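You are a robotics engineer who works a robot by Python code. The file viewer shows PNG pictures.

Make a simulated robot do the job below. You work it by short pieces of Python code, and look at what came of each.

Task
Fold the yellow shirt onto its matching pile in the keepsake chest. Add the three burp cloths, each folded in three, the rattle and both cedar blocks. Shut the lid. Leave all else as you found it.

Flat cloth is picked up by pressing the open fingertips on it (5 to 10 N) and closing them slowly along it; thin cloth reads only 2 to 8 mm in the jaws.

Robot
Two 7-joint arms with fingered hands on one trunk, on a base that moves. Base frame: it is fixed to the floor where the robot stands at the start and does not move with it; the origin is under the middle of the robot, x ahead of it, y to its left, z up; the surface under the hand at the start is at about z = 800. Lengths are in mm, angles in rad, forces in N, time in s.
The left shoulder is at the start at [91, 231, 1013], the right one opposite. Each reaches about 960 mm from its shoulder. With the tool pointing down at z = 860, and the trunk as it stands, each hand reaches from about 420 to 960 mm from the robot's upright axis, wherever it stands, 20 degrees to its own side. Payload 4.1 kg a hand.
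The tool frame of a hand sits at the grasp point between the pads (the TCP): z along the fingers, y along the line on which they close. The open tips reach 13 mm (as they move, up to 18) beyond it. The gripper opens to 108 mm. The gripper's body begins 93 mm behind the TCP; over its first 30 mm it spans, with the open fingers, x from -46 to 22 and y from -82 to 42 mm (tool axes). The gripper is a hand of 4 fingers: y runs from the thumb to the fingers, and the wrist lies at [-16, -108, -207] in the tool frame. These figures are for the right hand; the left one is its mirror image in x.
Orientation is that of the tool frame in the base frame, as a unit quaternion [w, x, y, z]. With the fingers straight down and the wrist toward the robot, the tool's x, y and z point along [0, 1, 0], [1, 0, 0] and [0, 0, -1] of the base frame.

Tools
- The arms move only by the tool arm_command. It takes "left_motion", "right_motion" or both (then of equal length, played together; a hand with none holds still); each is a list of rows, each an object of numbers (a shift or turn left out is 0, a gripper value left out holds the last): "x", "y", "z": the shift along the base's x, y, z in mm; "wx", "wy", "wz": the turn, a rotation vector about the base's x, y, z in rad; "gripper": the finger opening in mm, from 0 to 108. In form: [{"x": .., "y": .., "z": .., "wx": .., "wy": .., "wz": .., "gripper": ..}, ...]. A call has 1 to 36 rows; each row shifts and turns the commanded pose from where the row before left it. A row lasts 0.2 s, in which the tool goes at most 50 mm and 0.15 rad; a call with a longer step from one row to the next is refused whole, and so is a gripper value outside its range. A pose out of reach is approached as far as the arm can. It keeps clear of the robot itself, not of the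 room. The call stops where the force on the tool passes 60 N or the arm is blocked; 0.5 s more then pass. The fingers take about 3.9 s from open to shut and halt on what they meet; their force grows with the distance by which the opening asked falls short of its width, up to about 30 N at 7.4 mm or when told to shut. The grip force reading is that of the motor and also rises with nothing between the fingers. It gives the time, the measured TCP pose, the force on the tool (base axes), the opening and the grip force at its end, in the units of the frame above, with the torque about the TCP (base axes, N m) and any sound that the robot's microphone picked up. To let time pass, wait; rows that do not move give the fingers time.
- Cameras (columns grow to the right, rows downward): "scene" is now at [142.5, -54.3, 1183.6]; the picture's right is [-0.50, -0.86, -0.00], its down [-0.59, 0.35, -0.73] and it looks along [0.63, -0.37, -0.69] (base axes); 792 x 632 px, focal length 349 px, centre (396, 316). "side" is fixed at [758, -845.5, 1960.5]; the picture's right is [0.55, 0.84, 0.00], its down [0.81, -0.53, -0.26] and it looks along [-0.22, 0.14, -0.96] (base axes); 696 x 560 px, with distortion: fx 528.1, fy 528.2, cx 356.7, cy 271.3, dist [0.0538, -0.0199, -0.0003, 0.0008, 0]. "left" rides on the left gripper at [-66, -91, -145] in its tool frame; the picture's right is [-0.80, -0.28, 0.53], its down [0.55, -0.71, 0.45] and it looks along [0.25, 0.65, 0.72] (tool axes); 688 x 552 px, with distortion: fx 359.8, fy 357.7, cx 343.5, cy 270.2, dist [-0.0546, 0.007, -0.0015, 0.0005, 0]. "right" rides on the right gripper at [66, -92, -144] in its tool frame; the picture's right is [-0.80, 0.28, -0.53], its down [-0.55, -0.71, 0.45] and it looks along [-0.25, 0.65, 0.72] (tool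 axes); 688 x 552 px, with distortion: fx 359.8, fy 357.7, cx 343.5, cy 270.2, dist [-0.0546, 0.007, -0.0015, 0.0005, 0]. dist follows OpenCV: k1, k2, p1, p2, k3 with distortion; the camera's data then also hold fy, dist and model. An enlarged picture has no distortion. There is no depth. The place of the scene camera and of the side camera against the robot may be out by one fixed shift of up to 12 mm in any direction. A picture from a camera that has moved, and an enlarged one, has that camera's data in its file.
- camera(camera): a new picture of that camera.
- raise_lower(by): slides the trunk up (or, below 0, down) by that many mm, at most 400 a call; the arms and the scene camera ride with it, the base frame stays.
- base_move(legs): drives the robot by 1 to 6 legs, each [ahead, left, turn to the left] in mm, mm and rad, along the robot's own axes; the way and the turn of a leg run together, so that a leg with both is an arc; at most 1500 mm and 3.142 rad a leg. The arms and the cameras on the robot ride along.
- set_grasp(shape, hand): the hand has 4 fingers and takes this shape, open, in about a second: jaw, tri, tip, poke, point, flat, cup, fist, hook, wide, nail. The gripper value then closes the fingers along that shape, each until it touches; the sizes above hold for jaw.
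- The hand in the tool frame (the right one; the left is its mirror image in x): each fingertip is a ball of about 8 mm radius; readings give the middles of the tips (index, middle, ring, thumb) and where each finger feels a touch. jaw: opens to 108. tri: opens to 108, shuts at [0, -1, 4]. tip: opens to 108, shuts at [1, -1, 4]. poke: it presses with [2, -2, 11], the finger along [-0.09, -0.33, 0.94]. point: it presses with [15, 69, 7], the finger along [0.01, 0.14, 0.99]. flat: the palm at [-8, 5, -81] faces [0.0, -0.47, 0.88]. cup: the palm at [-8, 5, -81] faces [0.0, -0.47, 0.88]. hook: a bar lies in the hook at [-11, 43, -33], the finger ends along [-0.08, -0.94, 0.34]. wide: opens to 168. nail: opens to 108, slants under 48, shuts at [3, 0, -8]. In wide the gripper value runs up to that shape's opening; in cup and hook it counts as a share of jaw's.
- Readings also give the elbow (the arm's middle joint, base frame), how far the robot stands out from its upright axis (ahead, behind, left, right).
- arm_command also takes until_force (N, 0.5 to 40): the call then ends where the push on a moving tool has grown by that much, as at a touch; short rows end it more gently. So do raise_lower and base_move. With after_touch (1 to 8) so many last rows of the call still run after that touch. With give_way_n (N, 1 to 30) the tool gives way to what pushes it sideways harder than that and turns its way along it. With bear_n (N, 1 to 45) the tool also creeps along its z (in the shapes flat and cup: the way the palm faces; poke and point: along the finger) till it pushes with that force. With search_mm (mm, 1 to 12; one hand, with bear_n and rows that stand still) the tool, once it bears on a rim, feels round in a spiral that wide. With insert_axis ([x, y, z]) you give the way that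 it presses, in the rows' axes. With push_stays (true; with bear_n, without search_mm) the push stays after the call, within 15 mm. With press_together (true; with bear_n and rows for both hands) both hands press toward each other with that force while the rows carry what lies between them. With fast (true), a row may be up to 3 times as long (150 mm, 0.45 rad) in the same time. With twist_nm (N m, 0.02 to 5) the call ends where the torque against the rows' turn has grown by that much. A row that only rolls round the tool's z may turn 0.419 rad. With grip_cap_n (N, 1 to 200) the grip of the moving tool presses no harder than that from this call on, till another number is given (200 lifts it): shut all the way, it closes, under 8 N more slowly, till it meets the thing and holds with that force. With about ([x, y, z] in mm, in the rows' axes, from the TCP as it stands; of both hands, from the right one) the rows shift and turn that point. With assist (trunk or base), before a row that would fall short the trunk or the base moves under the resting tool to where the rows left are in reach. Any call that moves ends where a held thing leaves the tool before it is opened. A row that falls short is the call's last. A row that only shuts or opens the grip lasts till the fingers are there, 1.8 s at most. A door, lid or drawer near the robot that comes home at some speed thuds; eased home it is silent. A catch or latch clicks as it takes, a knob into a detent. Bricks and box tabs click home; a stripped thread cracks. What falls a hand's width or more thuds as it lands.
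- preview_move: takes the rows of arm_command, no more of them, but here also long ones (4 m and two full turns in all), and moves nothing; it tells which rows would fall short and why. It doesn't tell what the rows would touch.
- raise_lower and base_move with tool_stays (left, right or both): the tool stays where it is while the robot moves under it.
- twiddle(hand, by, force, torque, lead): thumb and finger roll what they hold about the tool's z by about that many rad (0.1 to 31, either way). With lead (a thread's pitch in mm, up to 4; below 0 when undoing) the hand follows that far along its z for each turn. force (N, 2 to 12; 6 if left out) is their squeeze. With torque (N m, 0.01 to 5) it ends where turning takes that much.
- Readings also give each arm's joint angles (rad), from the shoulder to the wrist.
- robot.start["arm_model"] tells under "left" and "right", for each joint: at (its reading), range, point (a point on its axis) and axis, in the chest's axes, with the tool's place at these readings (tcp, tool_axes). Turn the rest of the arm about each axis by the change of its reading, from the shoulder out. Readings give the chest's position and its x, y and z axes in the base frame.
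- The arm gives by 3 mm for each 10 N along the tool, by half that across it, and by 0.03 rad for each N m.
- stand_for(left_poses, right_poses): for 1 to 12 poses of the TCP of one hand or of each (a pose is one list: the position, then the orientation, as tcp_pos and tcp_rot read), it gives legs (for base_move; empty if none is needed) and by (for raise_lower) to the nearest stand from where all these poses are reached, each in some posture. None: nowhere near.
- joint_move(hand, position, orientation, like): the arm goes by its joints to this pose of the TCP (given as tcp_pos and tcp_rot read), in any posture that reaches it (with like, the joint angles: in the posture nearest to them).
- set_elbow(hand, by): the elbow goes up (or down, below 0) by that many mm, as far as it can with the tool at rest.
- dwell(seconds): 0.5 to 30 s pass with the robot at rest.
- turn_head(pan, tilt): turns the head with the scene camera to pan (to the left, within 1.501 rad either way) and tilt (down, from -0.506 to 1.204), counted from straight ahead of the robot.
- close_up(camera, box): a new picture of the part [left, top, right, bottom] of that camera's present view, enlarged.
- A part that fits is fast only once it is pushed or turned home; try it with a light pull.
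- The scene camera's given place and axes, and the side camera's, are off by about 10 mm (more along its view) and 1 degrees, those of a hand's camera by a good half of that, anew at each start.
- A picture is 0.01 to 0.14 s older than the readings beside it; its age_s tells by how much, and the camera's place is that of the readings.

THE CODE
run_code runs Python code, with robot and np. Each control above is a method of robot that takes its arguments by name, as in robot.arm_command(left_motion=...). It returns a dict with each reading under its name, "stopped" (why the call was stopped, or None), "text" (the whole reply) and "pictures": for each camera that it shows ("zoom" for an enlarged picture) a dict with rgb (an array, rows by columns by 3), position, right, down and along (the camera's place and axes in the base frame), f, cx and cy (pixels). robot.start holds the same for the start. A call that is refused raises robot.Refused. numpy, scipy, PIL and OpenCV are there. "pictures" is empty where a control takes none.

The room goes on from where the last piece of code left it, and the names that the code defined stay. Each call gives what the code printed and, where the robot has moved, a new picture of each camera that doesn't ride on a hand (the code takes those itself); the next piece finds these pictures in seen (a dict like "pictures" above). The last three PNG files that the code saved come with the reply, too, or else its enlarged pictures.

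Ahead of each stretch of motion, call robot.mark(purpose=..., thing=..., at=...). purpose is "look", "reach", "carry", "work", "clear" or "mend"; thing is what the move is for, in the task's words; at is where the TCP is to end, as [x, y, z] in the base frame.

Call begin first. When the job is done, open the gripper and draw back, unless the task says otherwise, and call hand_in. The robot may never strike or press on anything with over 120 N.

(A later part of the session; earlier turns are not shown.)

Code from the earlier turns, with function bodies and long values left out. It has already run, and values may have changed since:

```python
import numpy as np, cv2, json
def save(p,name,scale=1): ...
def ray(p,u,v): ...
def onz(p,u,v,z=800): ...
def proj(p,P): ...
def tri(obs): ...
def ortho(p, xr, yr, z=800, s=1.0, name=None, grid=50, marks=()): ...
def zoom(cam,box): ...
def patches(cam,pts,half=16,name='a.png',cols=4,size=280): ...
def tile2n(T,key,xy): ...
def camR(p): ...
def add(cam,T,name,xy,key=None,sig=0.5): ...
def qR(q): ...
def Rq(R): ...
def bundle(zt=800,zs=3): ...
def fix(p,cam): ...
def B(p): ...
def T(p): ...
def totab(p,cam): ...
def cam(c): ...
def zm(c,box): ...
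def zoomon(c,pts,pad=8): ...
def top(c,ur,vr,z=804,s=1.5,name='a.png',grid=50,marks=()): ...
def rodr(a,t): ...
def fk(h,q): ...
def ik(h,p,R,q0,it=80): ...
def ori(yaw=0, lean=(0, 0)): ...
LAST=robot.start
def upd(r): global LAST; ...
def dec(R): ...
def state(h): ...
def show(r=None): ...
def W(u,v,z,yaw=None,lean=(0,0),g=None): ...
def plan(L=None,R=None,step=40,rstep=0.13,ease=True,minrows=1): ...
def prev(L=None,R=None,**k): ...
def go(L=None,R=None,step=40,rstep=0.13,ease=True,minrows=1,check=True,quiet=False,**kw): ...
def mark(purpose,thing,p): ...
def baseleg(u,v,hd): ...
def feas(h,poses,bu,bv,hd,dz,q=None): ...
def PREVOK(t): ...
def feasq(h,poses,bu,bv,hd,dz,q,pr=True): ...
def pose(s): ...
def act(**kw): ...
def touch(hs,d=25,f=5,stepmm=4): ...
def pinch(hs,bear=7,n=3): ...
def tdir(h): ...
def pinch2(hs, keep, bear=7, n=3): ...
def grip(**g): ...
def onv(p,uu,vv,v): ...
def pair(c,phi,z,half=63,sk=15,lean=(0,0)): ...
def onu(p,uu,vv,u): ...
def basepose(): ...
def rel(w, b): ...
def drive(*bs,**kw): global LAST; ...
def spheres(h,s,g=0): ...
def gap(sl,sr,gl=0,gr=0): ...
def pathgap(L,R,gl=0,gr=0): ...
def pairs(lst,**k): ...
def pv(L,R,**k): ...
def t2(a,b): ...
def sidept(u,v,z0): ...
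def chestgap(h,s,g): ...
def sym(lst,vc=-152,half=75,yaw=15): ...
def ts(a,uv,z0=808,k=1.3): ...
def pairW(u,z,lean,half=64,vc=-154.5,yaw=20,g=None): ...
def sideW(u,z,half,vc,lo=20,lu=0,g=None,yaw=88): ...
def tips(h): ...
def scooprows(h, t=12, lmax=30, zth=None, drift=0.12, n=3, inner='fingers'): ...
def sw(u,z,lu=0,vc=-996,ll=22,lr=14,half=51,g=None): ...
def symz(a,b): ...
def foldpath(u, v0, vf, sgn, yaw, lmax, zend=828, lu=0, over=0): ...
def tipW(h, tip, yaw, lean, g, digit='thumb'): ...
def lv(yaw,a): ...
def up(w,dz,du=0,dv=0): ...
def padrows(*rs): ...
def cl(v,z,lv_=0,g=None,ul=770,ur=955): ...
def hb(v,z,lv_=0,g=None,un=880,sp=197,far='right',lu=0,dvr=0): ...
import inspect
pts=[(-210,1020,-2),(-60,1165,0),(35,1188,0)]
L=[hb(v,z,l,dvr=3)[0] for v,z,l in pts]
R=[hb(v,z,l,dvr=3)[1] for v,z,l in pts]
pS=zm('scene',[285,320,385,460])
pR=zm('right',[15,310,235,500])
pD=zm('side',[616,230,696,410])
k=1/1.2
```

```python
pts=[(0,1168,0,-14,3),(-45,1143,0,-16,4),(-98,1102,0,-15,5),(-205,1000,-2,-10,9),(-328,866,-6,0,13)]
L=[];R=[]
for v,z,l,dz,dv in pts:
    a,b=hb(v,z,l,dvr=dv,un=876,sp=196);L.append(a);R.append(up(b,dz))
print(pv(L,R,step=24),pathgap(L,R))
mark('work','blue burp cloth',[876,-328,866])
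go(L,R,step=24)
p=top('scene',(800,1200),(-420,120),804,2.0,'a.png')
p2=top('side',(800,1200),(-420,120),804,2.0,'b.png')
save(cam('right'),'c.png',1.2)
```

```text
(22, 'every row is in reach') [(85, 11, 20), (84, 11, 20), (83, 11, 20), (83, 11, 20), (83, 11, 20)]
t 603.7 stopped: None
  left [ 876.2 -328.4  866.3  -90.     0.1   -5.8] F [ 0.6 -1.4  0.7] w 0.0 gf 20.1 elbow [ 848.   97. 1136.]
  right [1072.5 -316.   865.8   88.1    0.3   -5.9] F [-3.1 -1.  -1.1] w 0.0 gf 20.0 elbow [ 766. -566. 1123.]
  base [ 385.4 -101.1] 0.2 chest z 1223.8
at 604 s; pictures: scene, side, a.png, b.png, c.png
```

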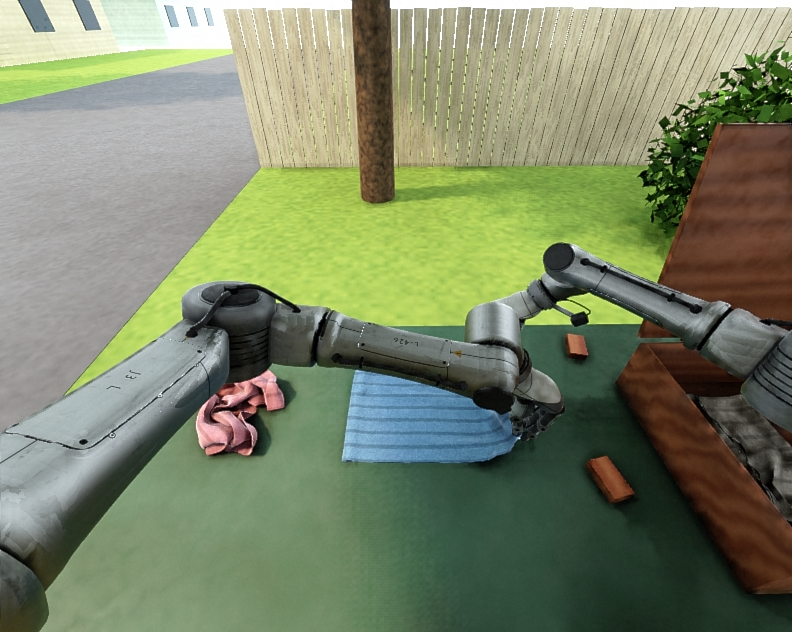

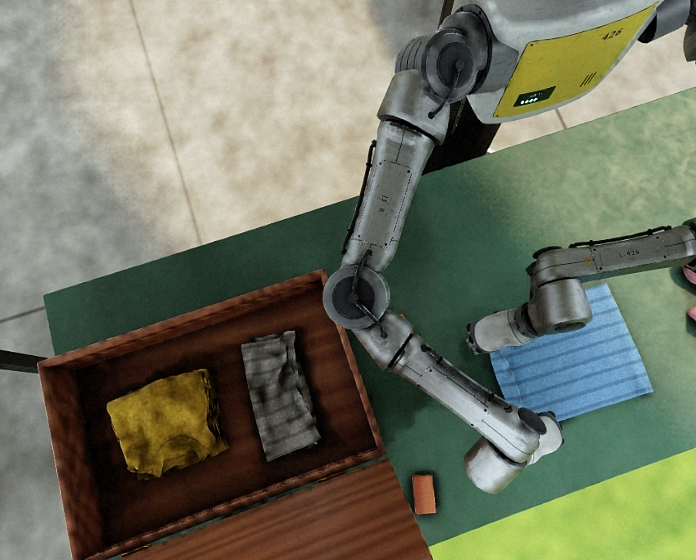

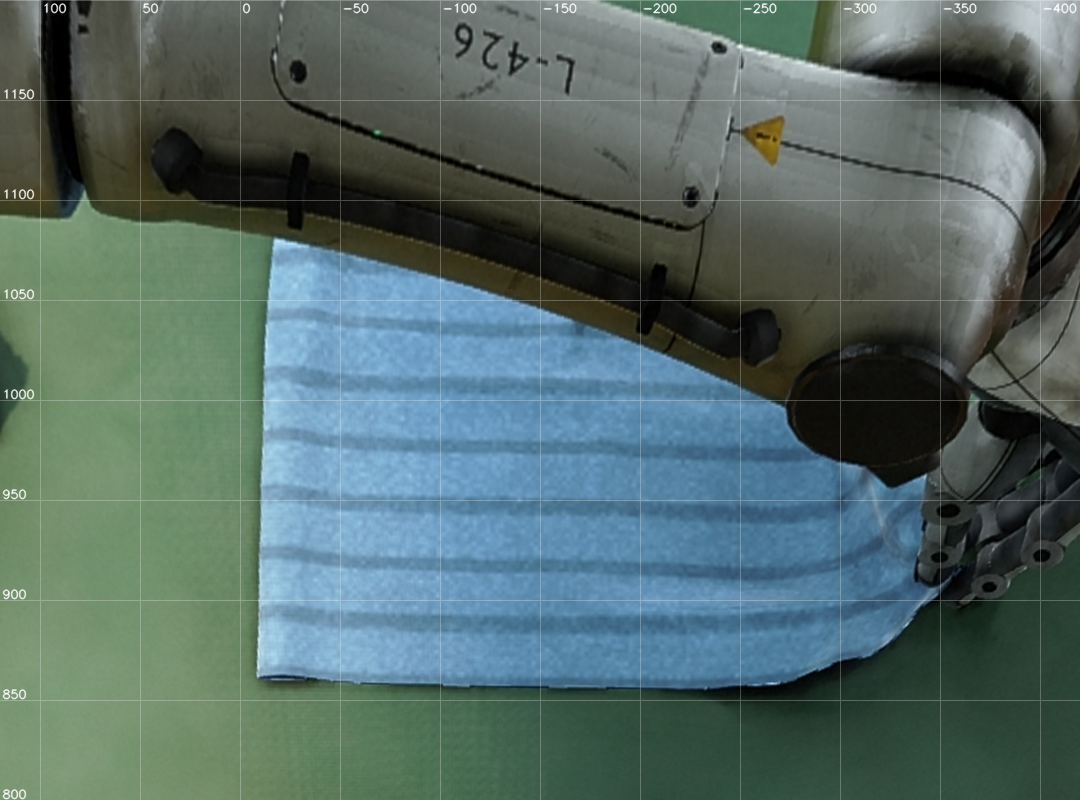

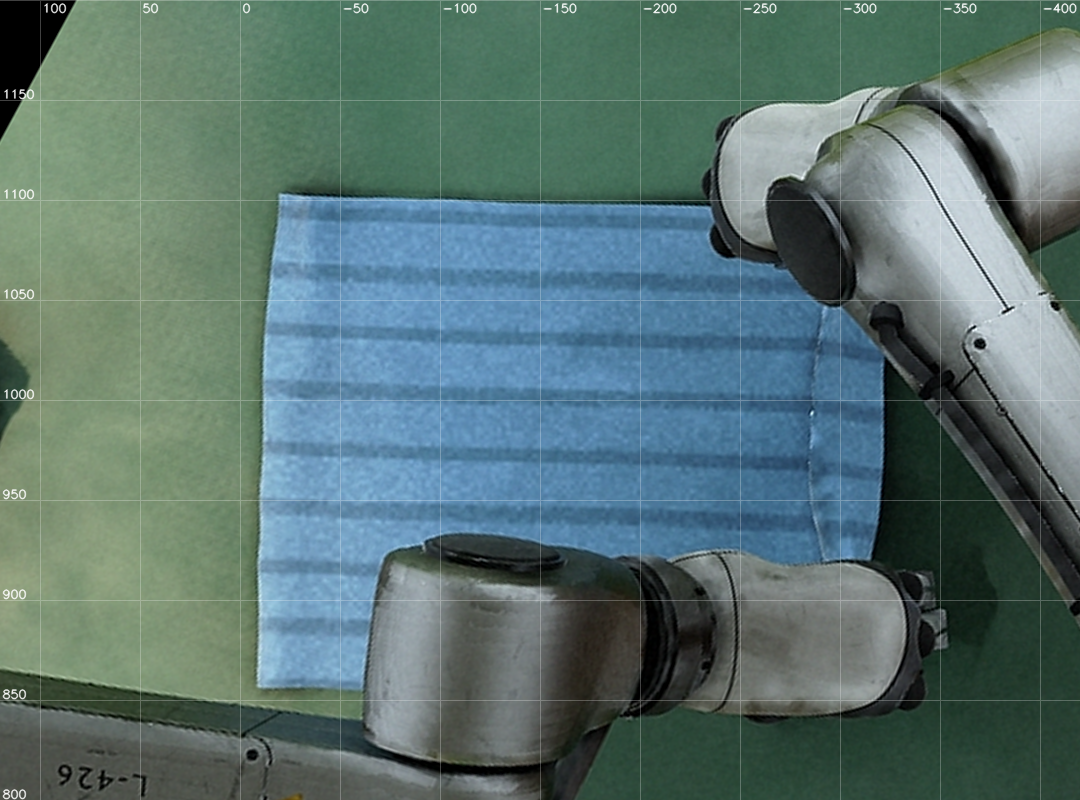

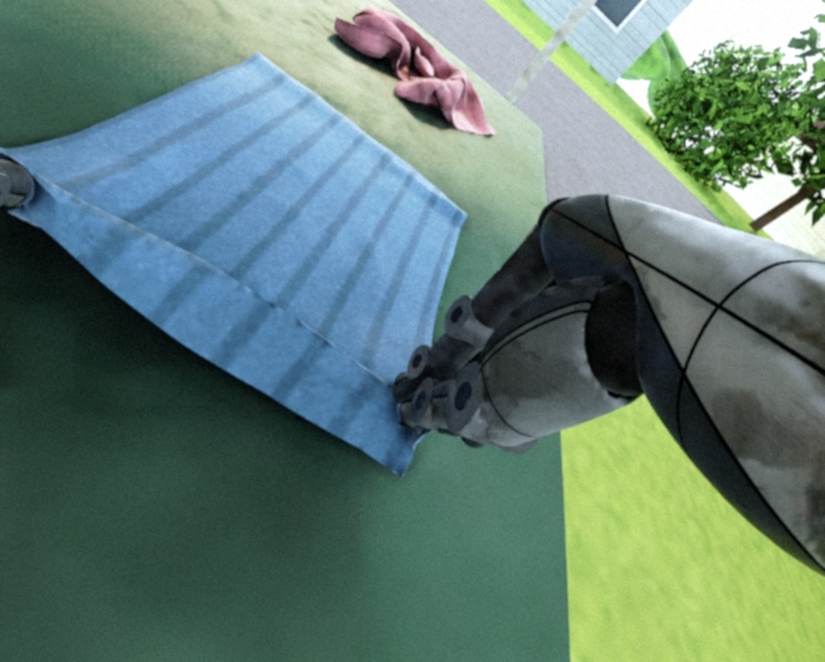

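```python
import types
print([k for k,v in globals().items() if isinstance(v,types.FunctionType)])
L=foldpath(876,-348,-246,1,-90,30)[1:];R=foldpath(1072,-335,-251,1,88,30)[1:]
for w,lu in zip(R,(-2,-5,-8,-10)): w['s'][4]=lu
for a,b in zip(L,R): print(a['s'].round(),b['s'].round(),np.linalg.norm(a['s'][:3]-b['s'][:3]).round(1))
print(pv(L,R,step=20),pathgap(L,R))
print(LAST['left_fingertips'],LAST['right_fingertips'])
```

```text
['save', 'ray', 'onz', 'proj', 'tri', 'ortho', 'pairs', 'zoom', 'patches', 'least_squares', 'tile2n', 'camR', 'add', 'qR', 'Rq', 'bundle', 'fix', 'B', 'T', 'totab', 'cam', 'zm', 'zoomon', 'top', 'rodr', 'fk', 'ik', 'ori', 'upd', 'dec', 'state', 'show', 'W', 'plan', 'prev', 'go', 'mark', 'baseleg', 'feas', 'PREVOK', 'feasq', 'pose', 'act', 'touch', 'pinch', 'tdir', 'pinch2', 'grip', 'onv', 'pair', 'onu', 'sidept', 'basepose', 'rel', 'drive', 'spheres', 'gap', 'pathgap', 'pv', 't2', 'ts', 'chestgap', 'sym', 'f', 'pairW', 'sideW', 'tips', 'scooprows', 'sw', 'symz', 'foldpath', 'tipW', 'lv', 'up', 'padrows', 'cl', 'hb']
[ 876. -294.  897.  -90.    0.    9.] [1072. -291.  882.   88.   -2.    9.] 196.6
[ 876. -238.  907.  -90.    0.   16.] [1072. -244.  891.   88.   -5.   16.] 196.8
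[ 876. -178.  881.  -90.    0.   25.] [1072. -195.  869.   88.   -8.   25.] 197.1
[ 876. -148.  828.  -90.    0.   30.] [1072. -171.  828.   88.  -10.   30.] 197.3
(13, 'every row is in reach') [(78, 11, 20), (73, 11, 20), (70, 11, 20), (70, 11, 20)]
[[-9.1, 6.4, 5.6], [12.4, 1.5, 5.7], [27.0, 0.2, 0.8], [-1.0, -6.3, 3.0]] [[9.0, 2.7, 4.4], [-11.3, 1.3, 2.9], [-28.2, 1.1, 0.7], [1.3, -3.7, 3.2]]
at 604 s; pictures: scene, side
```

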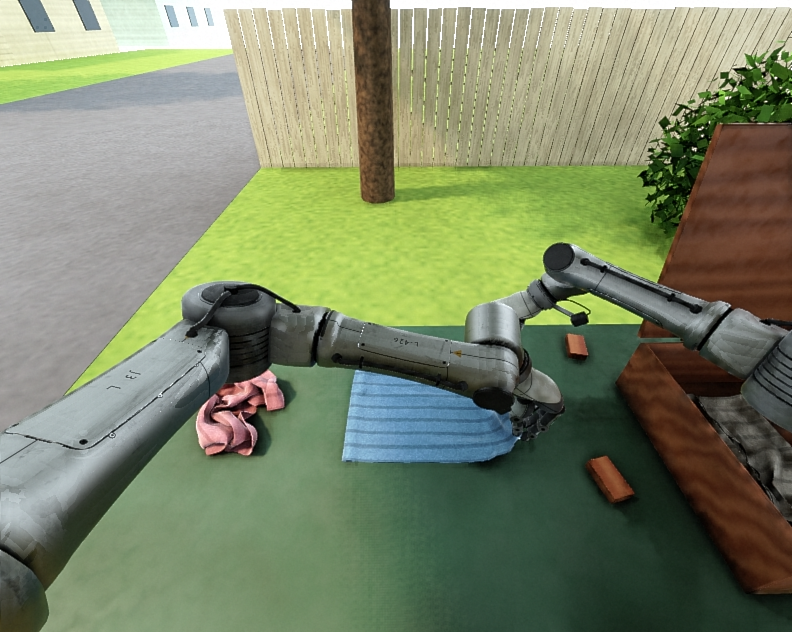

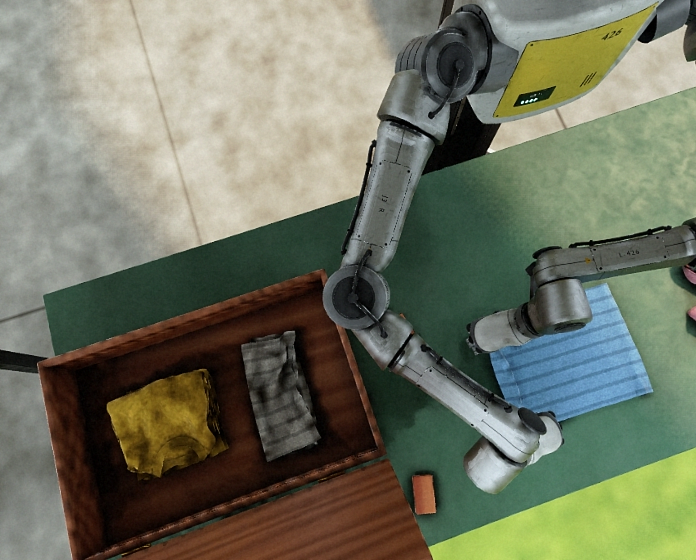

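```python
mark('work','blue burp cloth',[876,-148,828])
go(L,R,step=20)
p=top('scene',(800,1200),(-420,120),804,2.0,'a.png')
p2=top('side',(800,1200),(-420,120),804,2.0,'b.png')
save(cam('right'),'c.png',1.2)
```

```text
t 607.6 stopped: None
  left [ 875.9 -147.4  827.6  -90.1    0.2   29.9] F [ 0.7 -0.6  0.8] w 0.0 gf 20.1 elbow [ 765.  341. 1088.]
  right [1071.  -170.8  828.3   88.2  -10.1   29.7] F [-2.4  0.2 -0.3] w 0.0 gf 20.1 elbow [ 836. -431. 1133.]
  base [ 385.4 -101. ] 0.2 chest z 1224.5
at 608 s; pictures: scene, side, a.png, b.png, c.png
```

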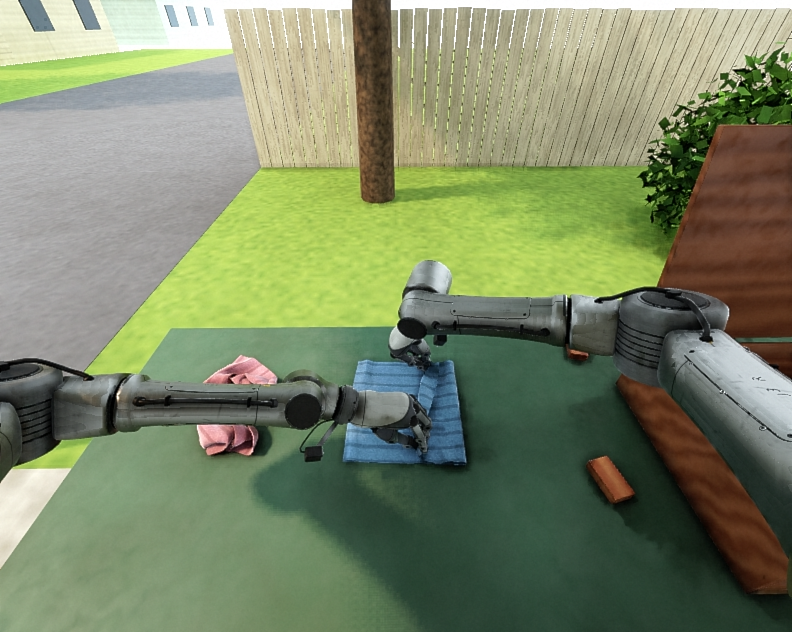

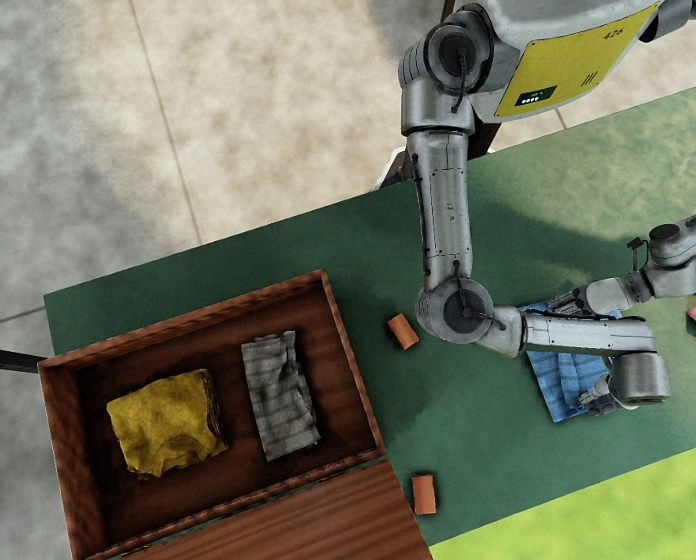

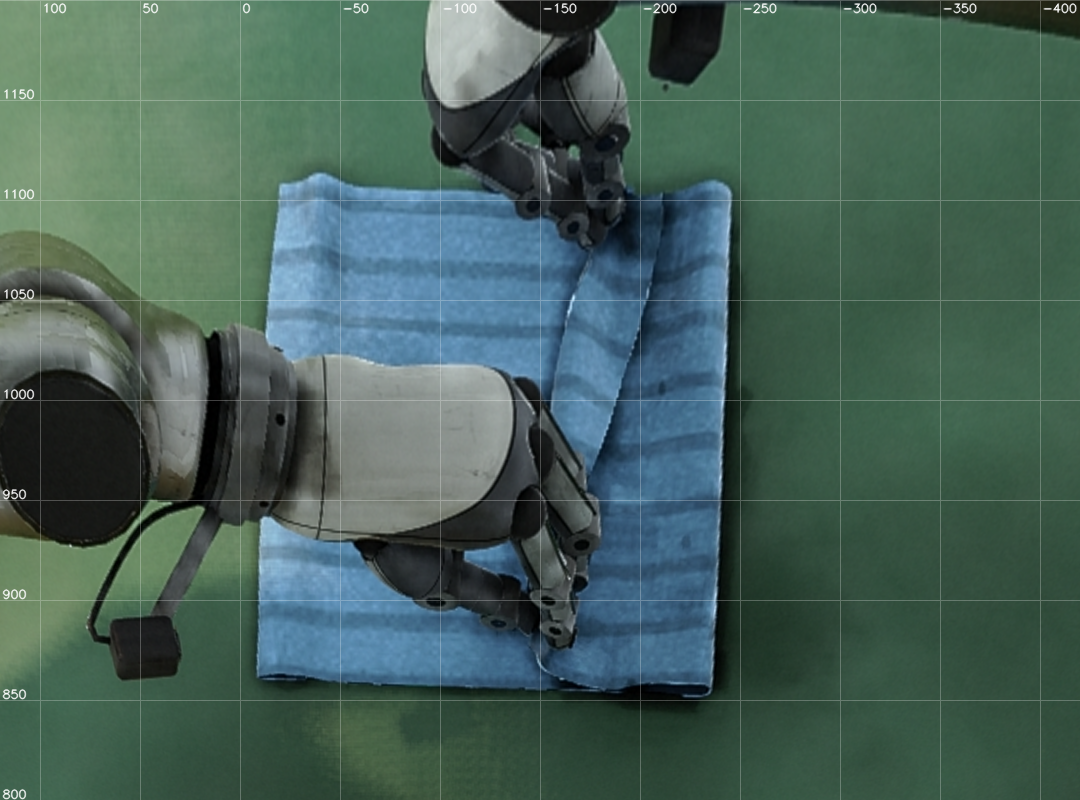

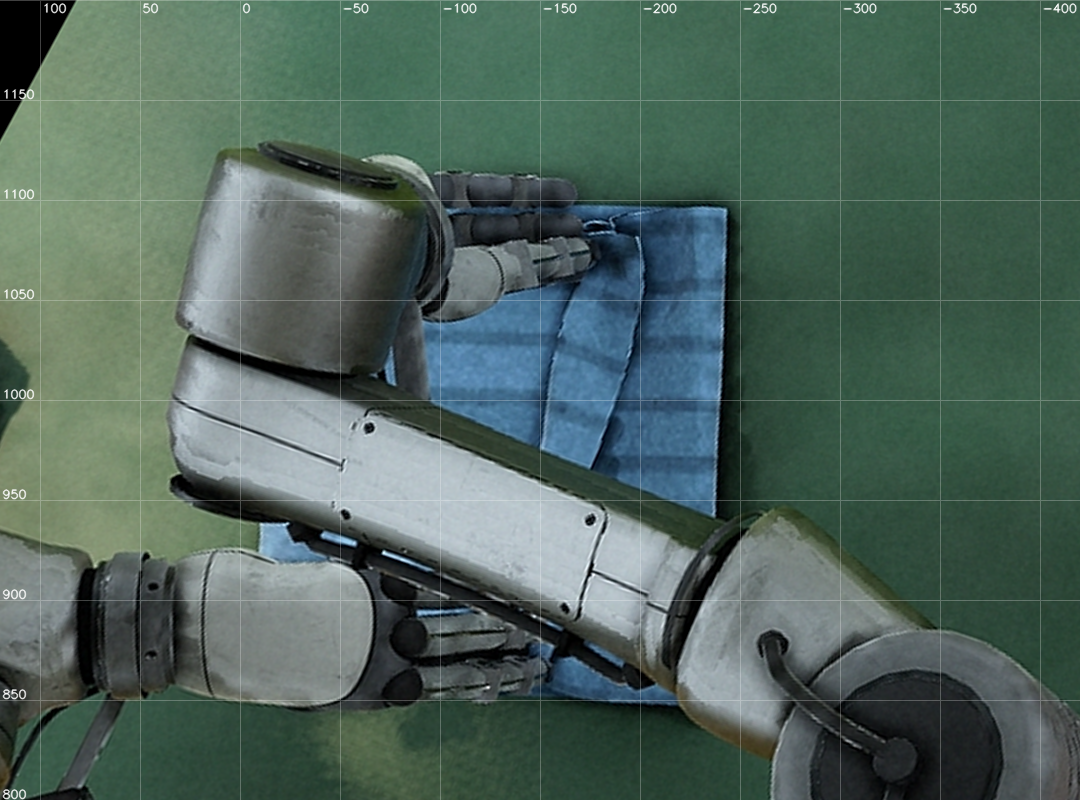

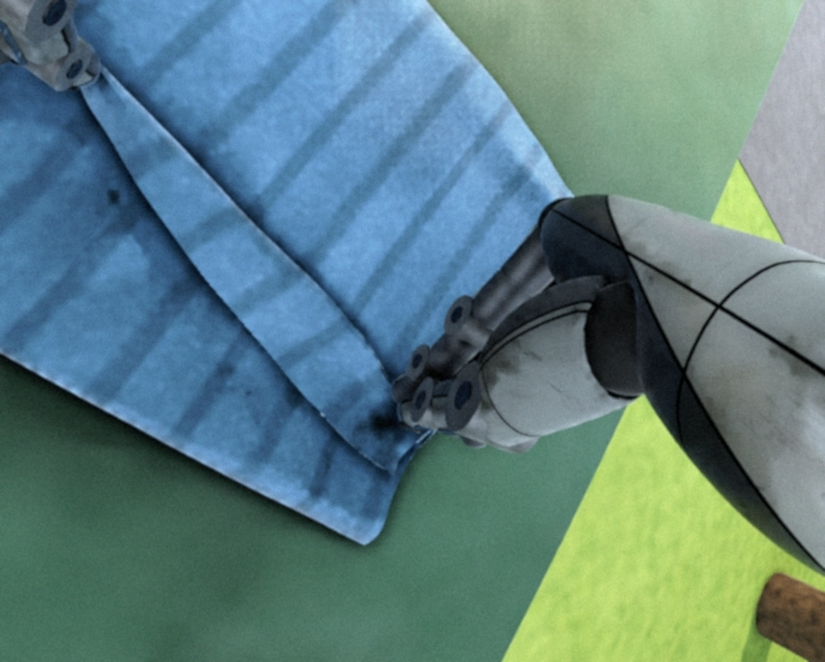

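```python
mark('work','blue burp cloth',[890,-75,870])
L0=tipW('left',(880,-177,822),-90,(0,2),38,'fingers');R0=tipW('right',(1068,-210,822),88,(-5,2),52,'thumb')
print(L0['s'].round(),R0['s'].round())
go([L0],[R0],minrows=9,quiet=True)
L=[tipW('left',(886,-140,819),-90,(0,-4),38,'fingers'),tipW('left',(890,-103,821),-90,(0,-5),38,'fingers'),W(895,-45,880,-90,(0,-2),g=54)]
R=[tipW('right',(1062,-168,819),88,(-3,-4),52,'thumb'),tipW('right',(1058,-112,821),88,(-3,-5),52,'thumb'),W(1060,-70,880,88,(0,-3),g=54)]
print(pathgap(L,R,38,52))
go(L,R,step=16)
p=top('scene',(800,1200),(-420,120),804,2.0,'a.png')
p2=top('side',(800,1200),(-420,120),804,2.0,'b.png')
save(cam('right'),'c.png',1.2)
```

```text
[ 880. -150.  825.  -90.    0.    2.] [1069. -176.  824.   88.   -5.    2.]
Traceback (most recent call last):
  File "code9", line 72, in go
    out,end=plan(L,R,step,rstep,ease,minrows);N=len(next(iter(out.values())))
            ~~~~^^^^^^^^^^^^^^^^^^^^^^^^^^^^^
  File "code9", line 32, in plan
    s=[state(h)]
       ~~~~~^^^
  File "code9", line 15, in state
    p=T(LAST[h+'_tcp_pos']);y,l=dec(RT.T@qR(LAST[h+'_tcp_rot']))
                                ~~~^^^^^^^^^^^^^^^^^^^^^^^^^^^^^
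  File "code9", line 11, in dec
    l=np.radians(lean);Rz=Rot.from_rotvec([-l[1],l[0],0]).as_matrix().T@R@R0.T
                                                                          ^^^^
AttributeError: 'dict' object has no attribute 'T'
at 608 s; pictures: none, as the robot has not moved
```

```python
wl0,wr0=L0,R0
R0=np.array([[0,1,0],[1,0,0],[0,0,-1.]]).T
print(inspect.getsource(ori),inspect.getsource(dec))
print(state('left'),state('right'))
names=set()
for k,v in list(globals().items()):
    if isinstance(v,types.FunctionType) and v.__globals__ is globals():
        def walk(c):
            names.update(c.co_names)
            for x in c.co_consts:
                if isinstance(x,types.CodeType): walk(x)
        walk(v.__code__)
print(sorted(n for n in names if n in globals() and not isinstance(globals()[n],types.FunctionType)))
```

```text
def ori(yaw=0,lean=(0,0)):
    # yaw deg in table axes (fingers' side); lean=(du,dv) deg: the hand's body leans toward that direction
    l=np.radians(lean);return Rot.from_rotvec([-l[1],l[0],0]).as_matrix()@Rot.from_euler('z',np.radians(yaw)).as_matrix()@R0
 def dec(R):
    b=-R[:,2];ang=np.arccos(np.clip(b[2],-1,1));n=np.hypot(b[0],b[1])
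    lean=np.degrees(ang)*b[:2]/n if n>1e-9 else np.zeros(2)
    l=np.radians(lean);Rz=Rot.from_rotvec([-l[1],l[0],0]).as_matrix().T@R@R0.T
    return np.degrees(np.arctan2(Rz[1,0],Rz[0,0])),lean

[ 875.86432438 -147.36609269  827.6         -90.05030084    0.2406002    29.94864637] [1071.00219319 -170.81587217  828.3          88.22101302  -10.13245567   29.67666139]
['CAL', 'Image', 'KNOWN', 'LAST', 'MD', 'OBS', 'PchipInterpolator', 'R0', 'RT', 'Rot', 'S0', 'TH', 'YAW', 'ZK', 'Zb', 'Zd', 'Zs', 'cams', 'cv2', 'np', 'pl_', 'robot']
at 608 s; pictures: none, as the robot has not moved
```

```python
mark('work','blue burp cloth',[895,-45,880])
go([wl0],[wr0],minrows=9,quiet=True)
L=[tipW('left',(886,-140,819),-90,(0,-4),38,'fingers'),tipW('left',(890,-103,821),-90,(0,-5),38,'fingers'),W(895,-45,880,-90,(0,-2),g=54)]
R=[tipW('right',(1062,-168,819),88,(-3,-4),52,'thumb'),tipW('right',(1058,-112,821),88,(-3,-5),52,'thumb'),W(1060,-70,880,88,(0,-3),g=54)]
print(pathgap(L,R,38,52))
go(L,R,step=16)
p=top('scene',(800,1200),(-420,120),804,2.0,'a.png')
p2=top('side',(800,1200),(-420,120),804,2.0,'b.png')
save(cam('right'),'c.png',1.2)
```

```text
[(84, 11, 20), (67, 11, 20), (67, 11, 20)]
t 613.7 stopped: None
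  left [895.6 -44.4 880.4 -90.1  -0.1  -2.1] F [-0.2 -0.4  0.2] w 51.8 gf 0.0 elbow [ 783.  362. 1186.]
  right [1060.2  -69.2  879.3   87.7    0.1   -3. ] F [-0.9 -0.  -0.7] w 53.1 gf 0.1 elbow [ 830. -436. 1116.]
  base [ 385.4 -101. ] 0.2 chest z 1224.3
at 614 s; pictures: scene, side, a.png, b.png, c.png
```

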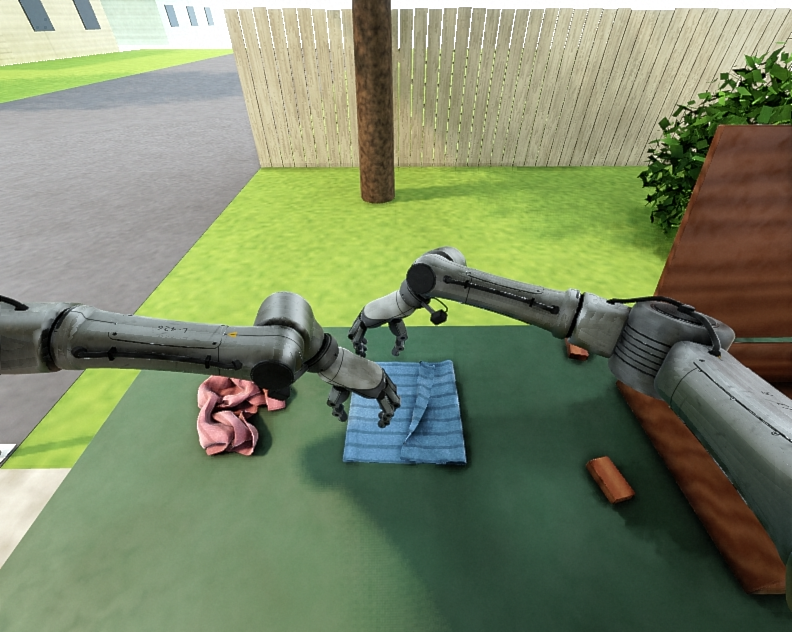

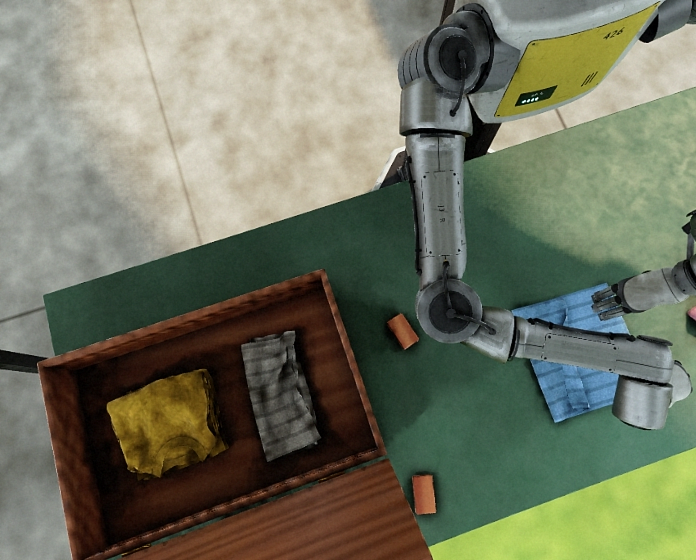

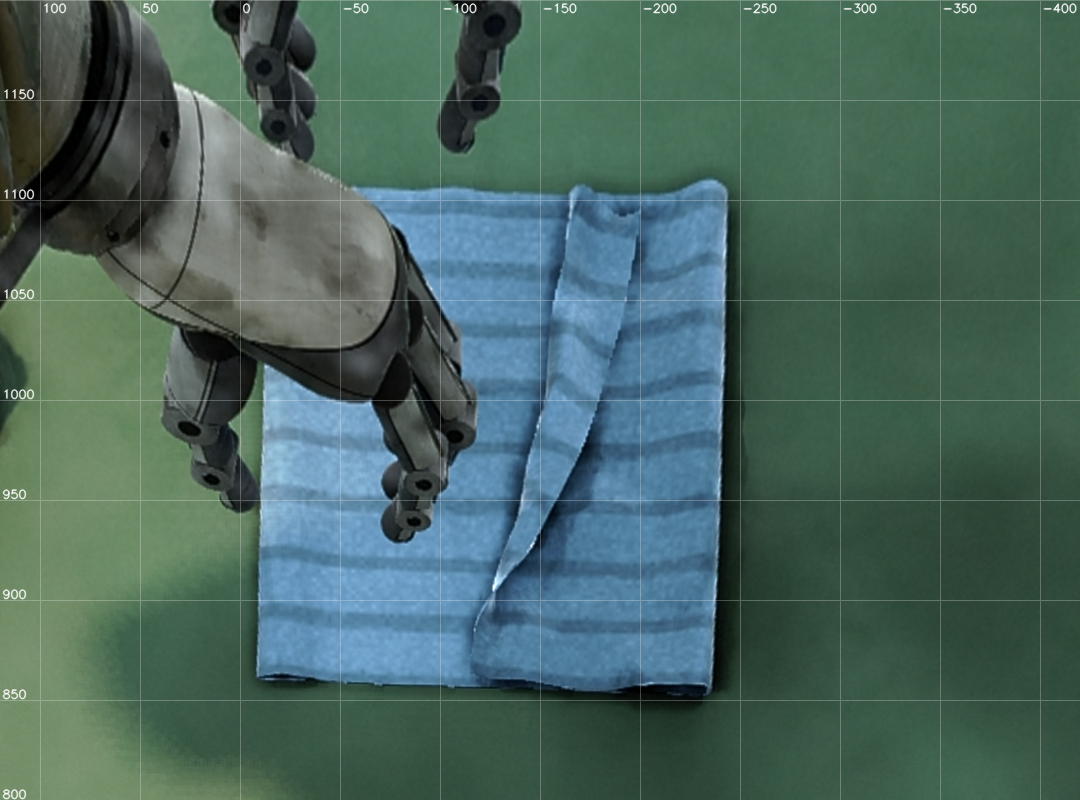

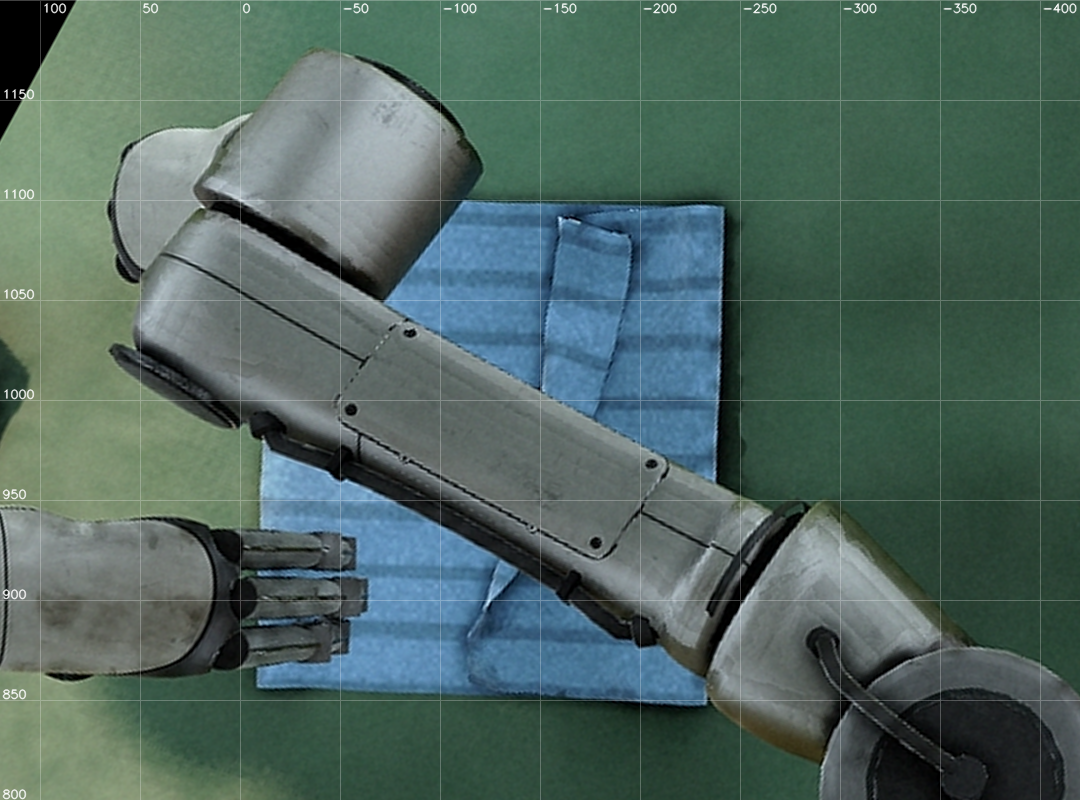

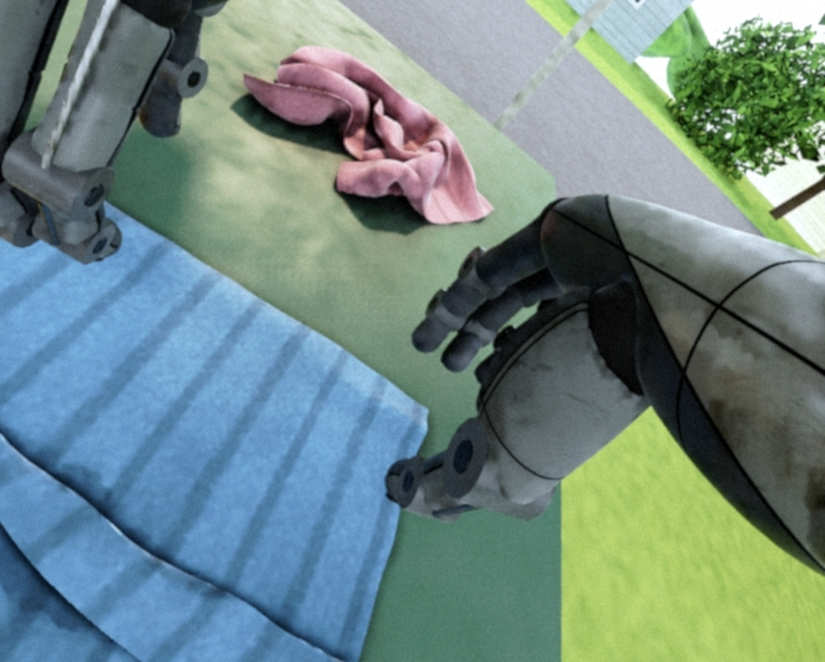

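```python
pS=zoomon('scene',[[850,-100,800],[1110,-240,830],[850,-240,800],[1110,-100,830]]);save(pS,'a.png',1.3)
pLc=cam('left');save(pLc,'b.png',1.5)
pRc=cam('right');save(pRc,'c.png',1.5)
```

```text
at 614 s; pictures: a.png, b.png, c.png
```

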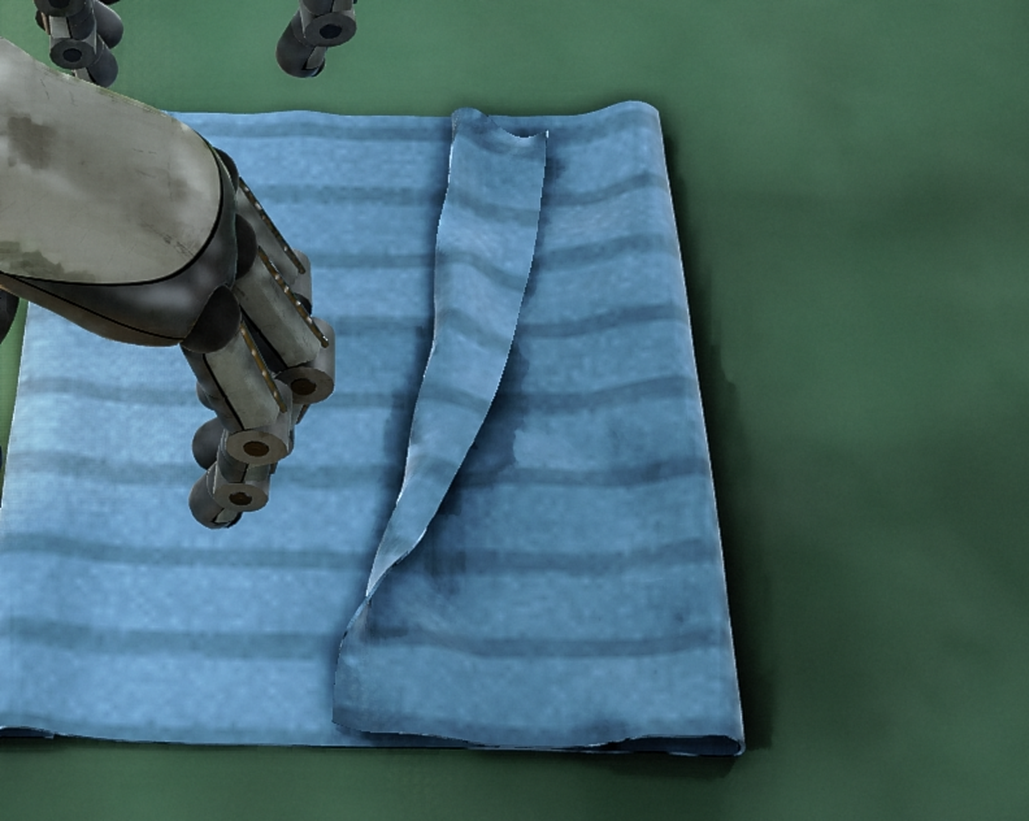

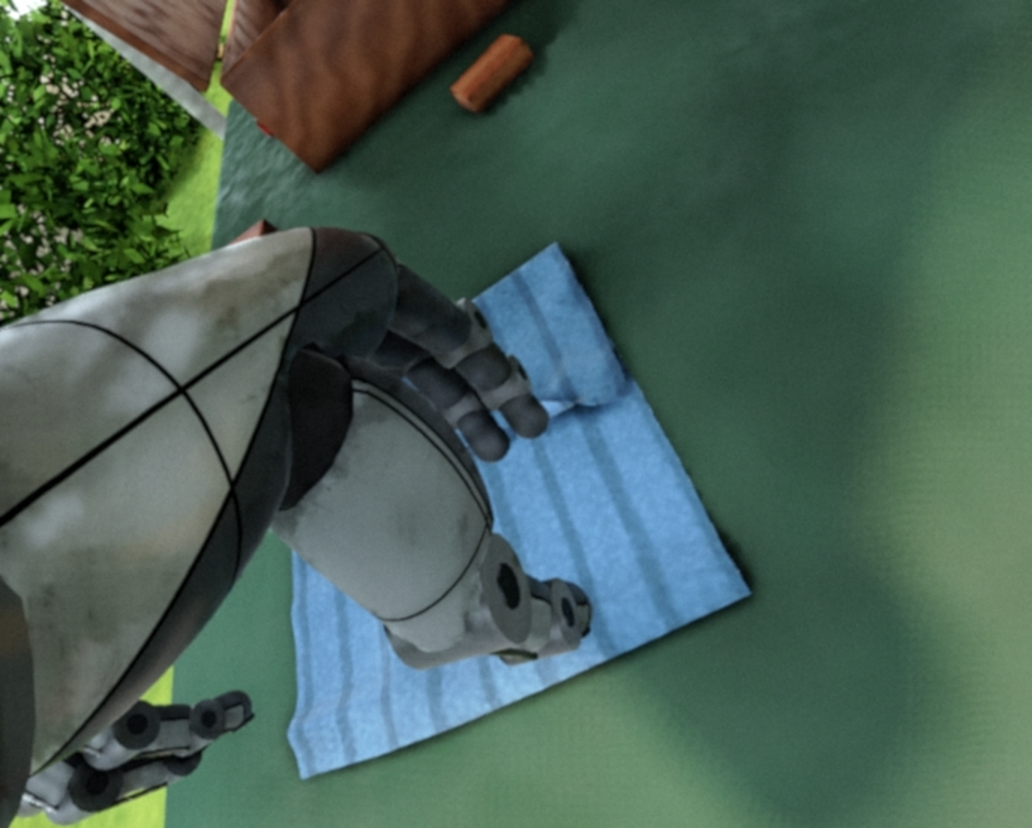

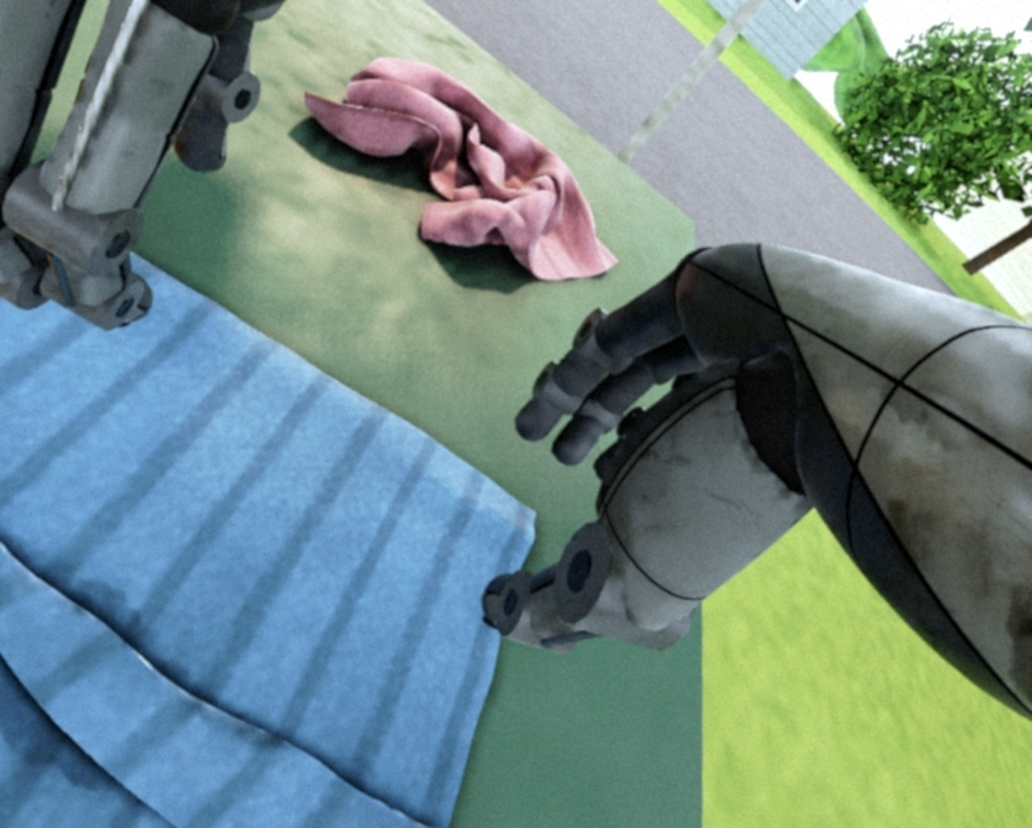

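```python
for a,b in (((488,408),(35,700)),((512,345),(100,765)),((527,285),(172,825)),((420,398),(122,638)),((437,318),(200,700)),((436,258),(280,738))):
    print(tri([(pS,a[0]/1.3,a[1]/1.3),(pRc,b[0]/1.5,b[1]/1.5)]))
print(onz(pS,449/1.3,483/1.3,828),onz(pS,420/1.3,540/1.3,828))
```

```text
(array([ 961.65708688, -165.45718305,  819.98332299]), [2.0, 2.0])
(array([ 984.86686719, -174.33416484,  821.96970545]), [2.7, 2.7])
(array([1008.97151456, -181.34654895,  822.5701485 ]), [2.8, 2.8])
(array([ 970.21315122, -143.55218878,  814.30464203]), [2.5, 2.5])
(array([ 999.41631125, -150.92680847,  818.05417329]), [2.2, 2.2])
(array([1026.89109149, -152.26077619,  815.67281289]), [2.3, 2.3])
[ 928.42341081 -152.37876928  828.        ] [ 908.74811389 -142.36181456  828.        ]
at 614 s; pictures: none, as the robot has not moved
```

```python
a1=tipW('left',(985,-199,817),-90,(0,-9),54,'fingers')
L=[W(900,-55,880,-90,(0,-3)),up(a1,45,-10,10),a1]
R=[W(1035,-230,900,88,(0,-2)),W(925,-335,910,90,(0,0)),W(890,-345,910,90,(0,0))]
print(a1['s'].round(),pv(L,R),pathgap(L,R,54,54))
```

```text
[ 985. -165.  826.  -90.    0.   -9.] (11, 'every row is in reach') [(85, 11, 20), (62, 2, 5), (64, 2, 9)]
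at 614 s; pictures: scene, side
```

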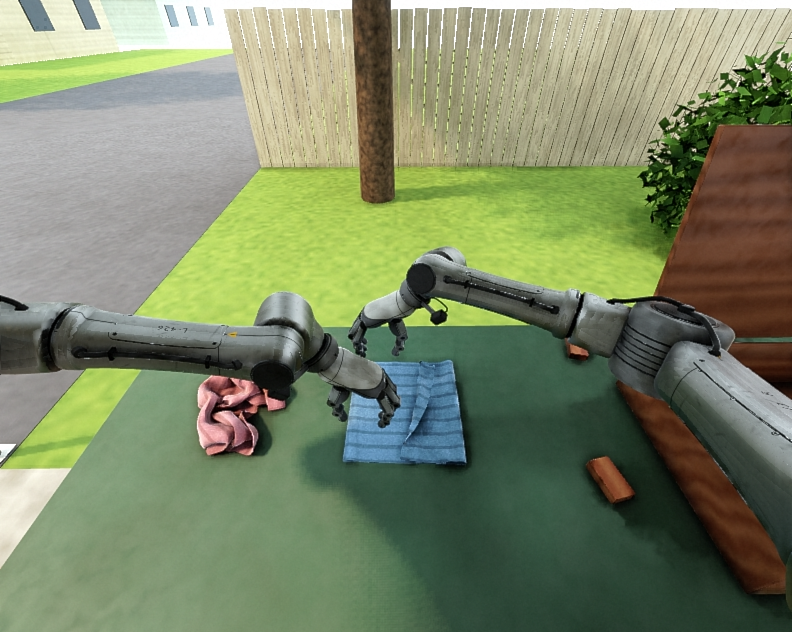

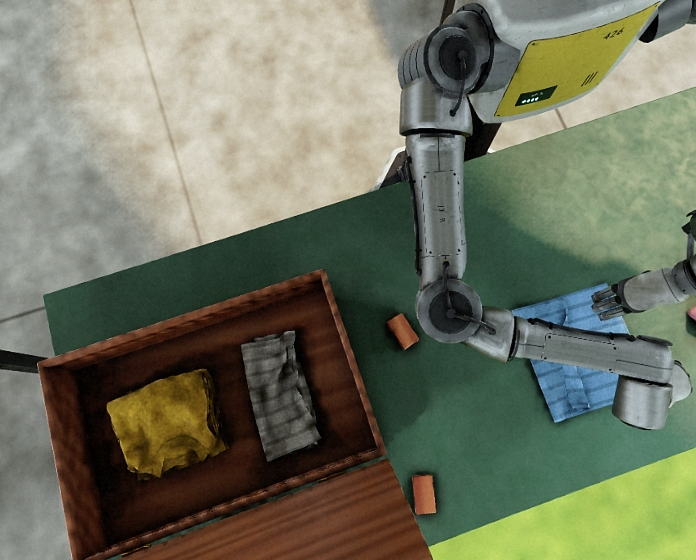

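```python
mark('mend','blue burp cloth',[1070,-40,870])
go(L,R,step=32,quiet=True)
L=[tipW('left',(1015,-160,817),-90,(0,-9),54,'fingers'),tipW('left',(1052,-118,818),-90,(0,-9),54,'fingers'),W(1066,-30,868,-88,(0,-2))]
go(L,None,step=15)
p=top('scene',(800,1200),(-420,120),804,2.0,'a.png')
p2=top('side',(800,1200),(-420,120),804,2.0,'b.png')
save(cam('left'),'c.png',1.2)
```

```text
t 620.4 stopped: None
  left [1066.5  -28.9  868.7  -87.9   -0.1   -1.9] F [ 0.4 -1.4  0.1] w 51.8 gf 0.0 elbow [ 821.  292. 1165.]
  right [ 889.9 -345.3  909.7   90.1    0.    -0.1] F [-0.2  1.6 -0.7] w 53.1 gf 0.0 elbow [ 649. -677. 1183.]
  base [ 385.4 -101. ] 0.2 chest z 1224.0
at 620 s; pictures: scene, side, a.png, b.png, c.png
```

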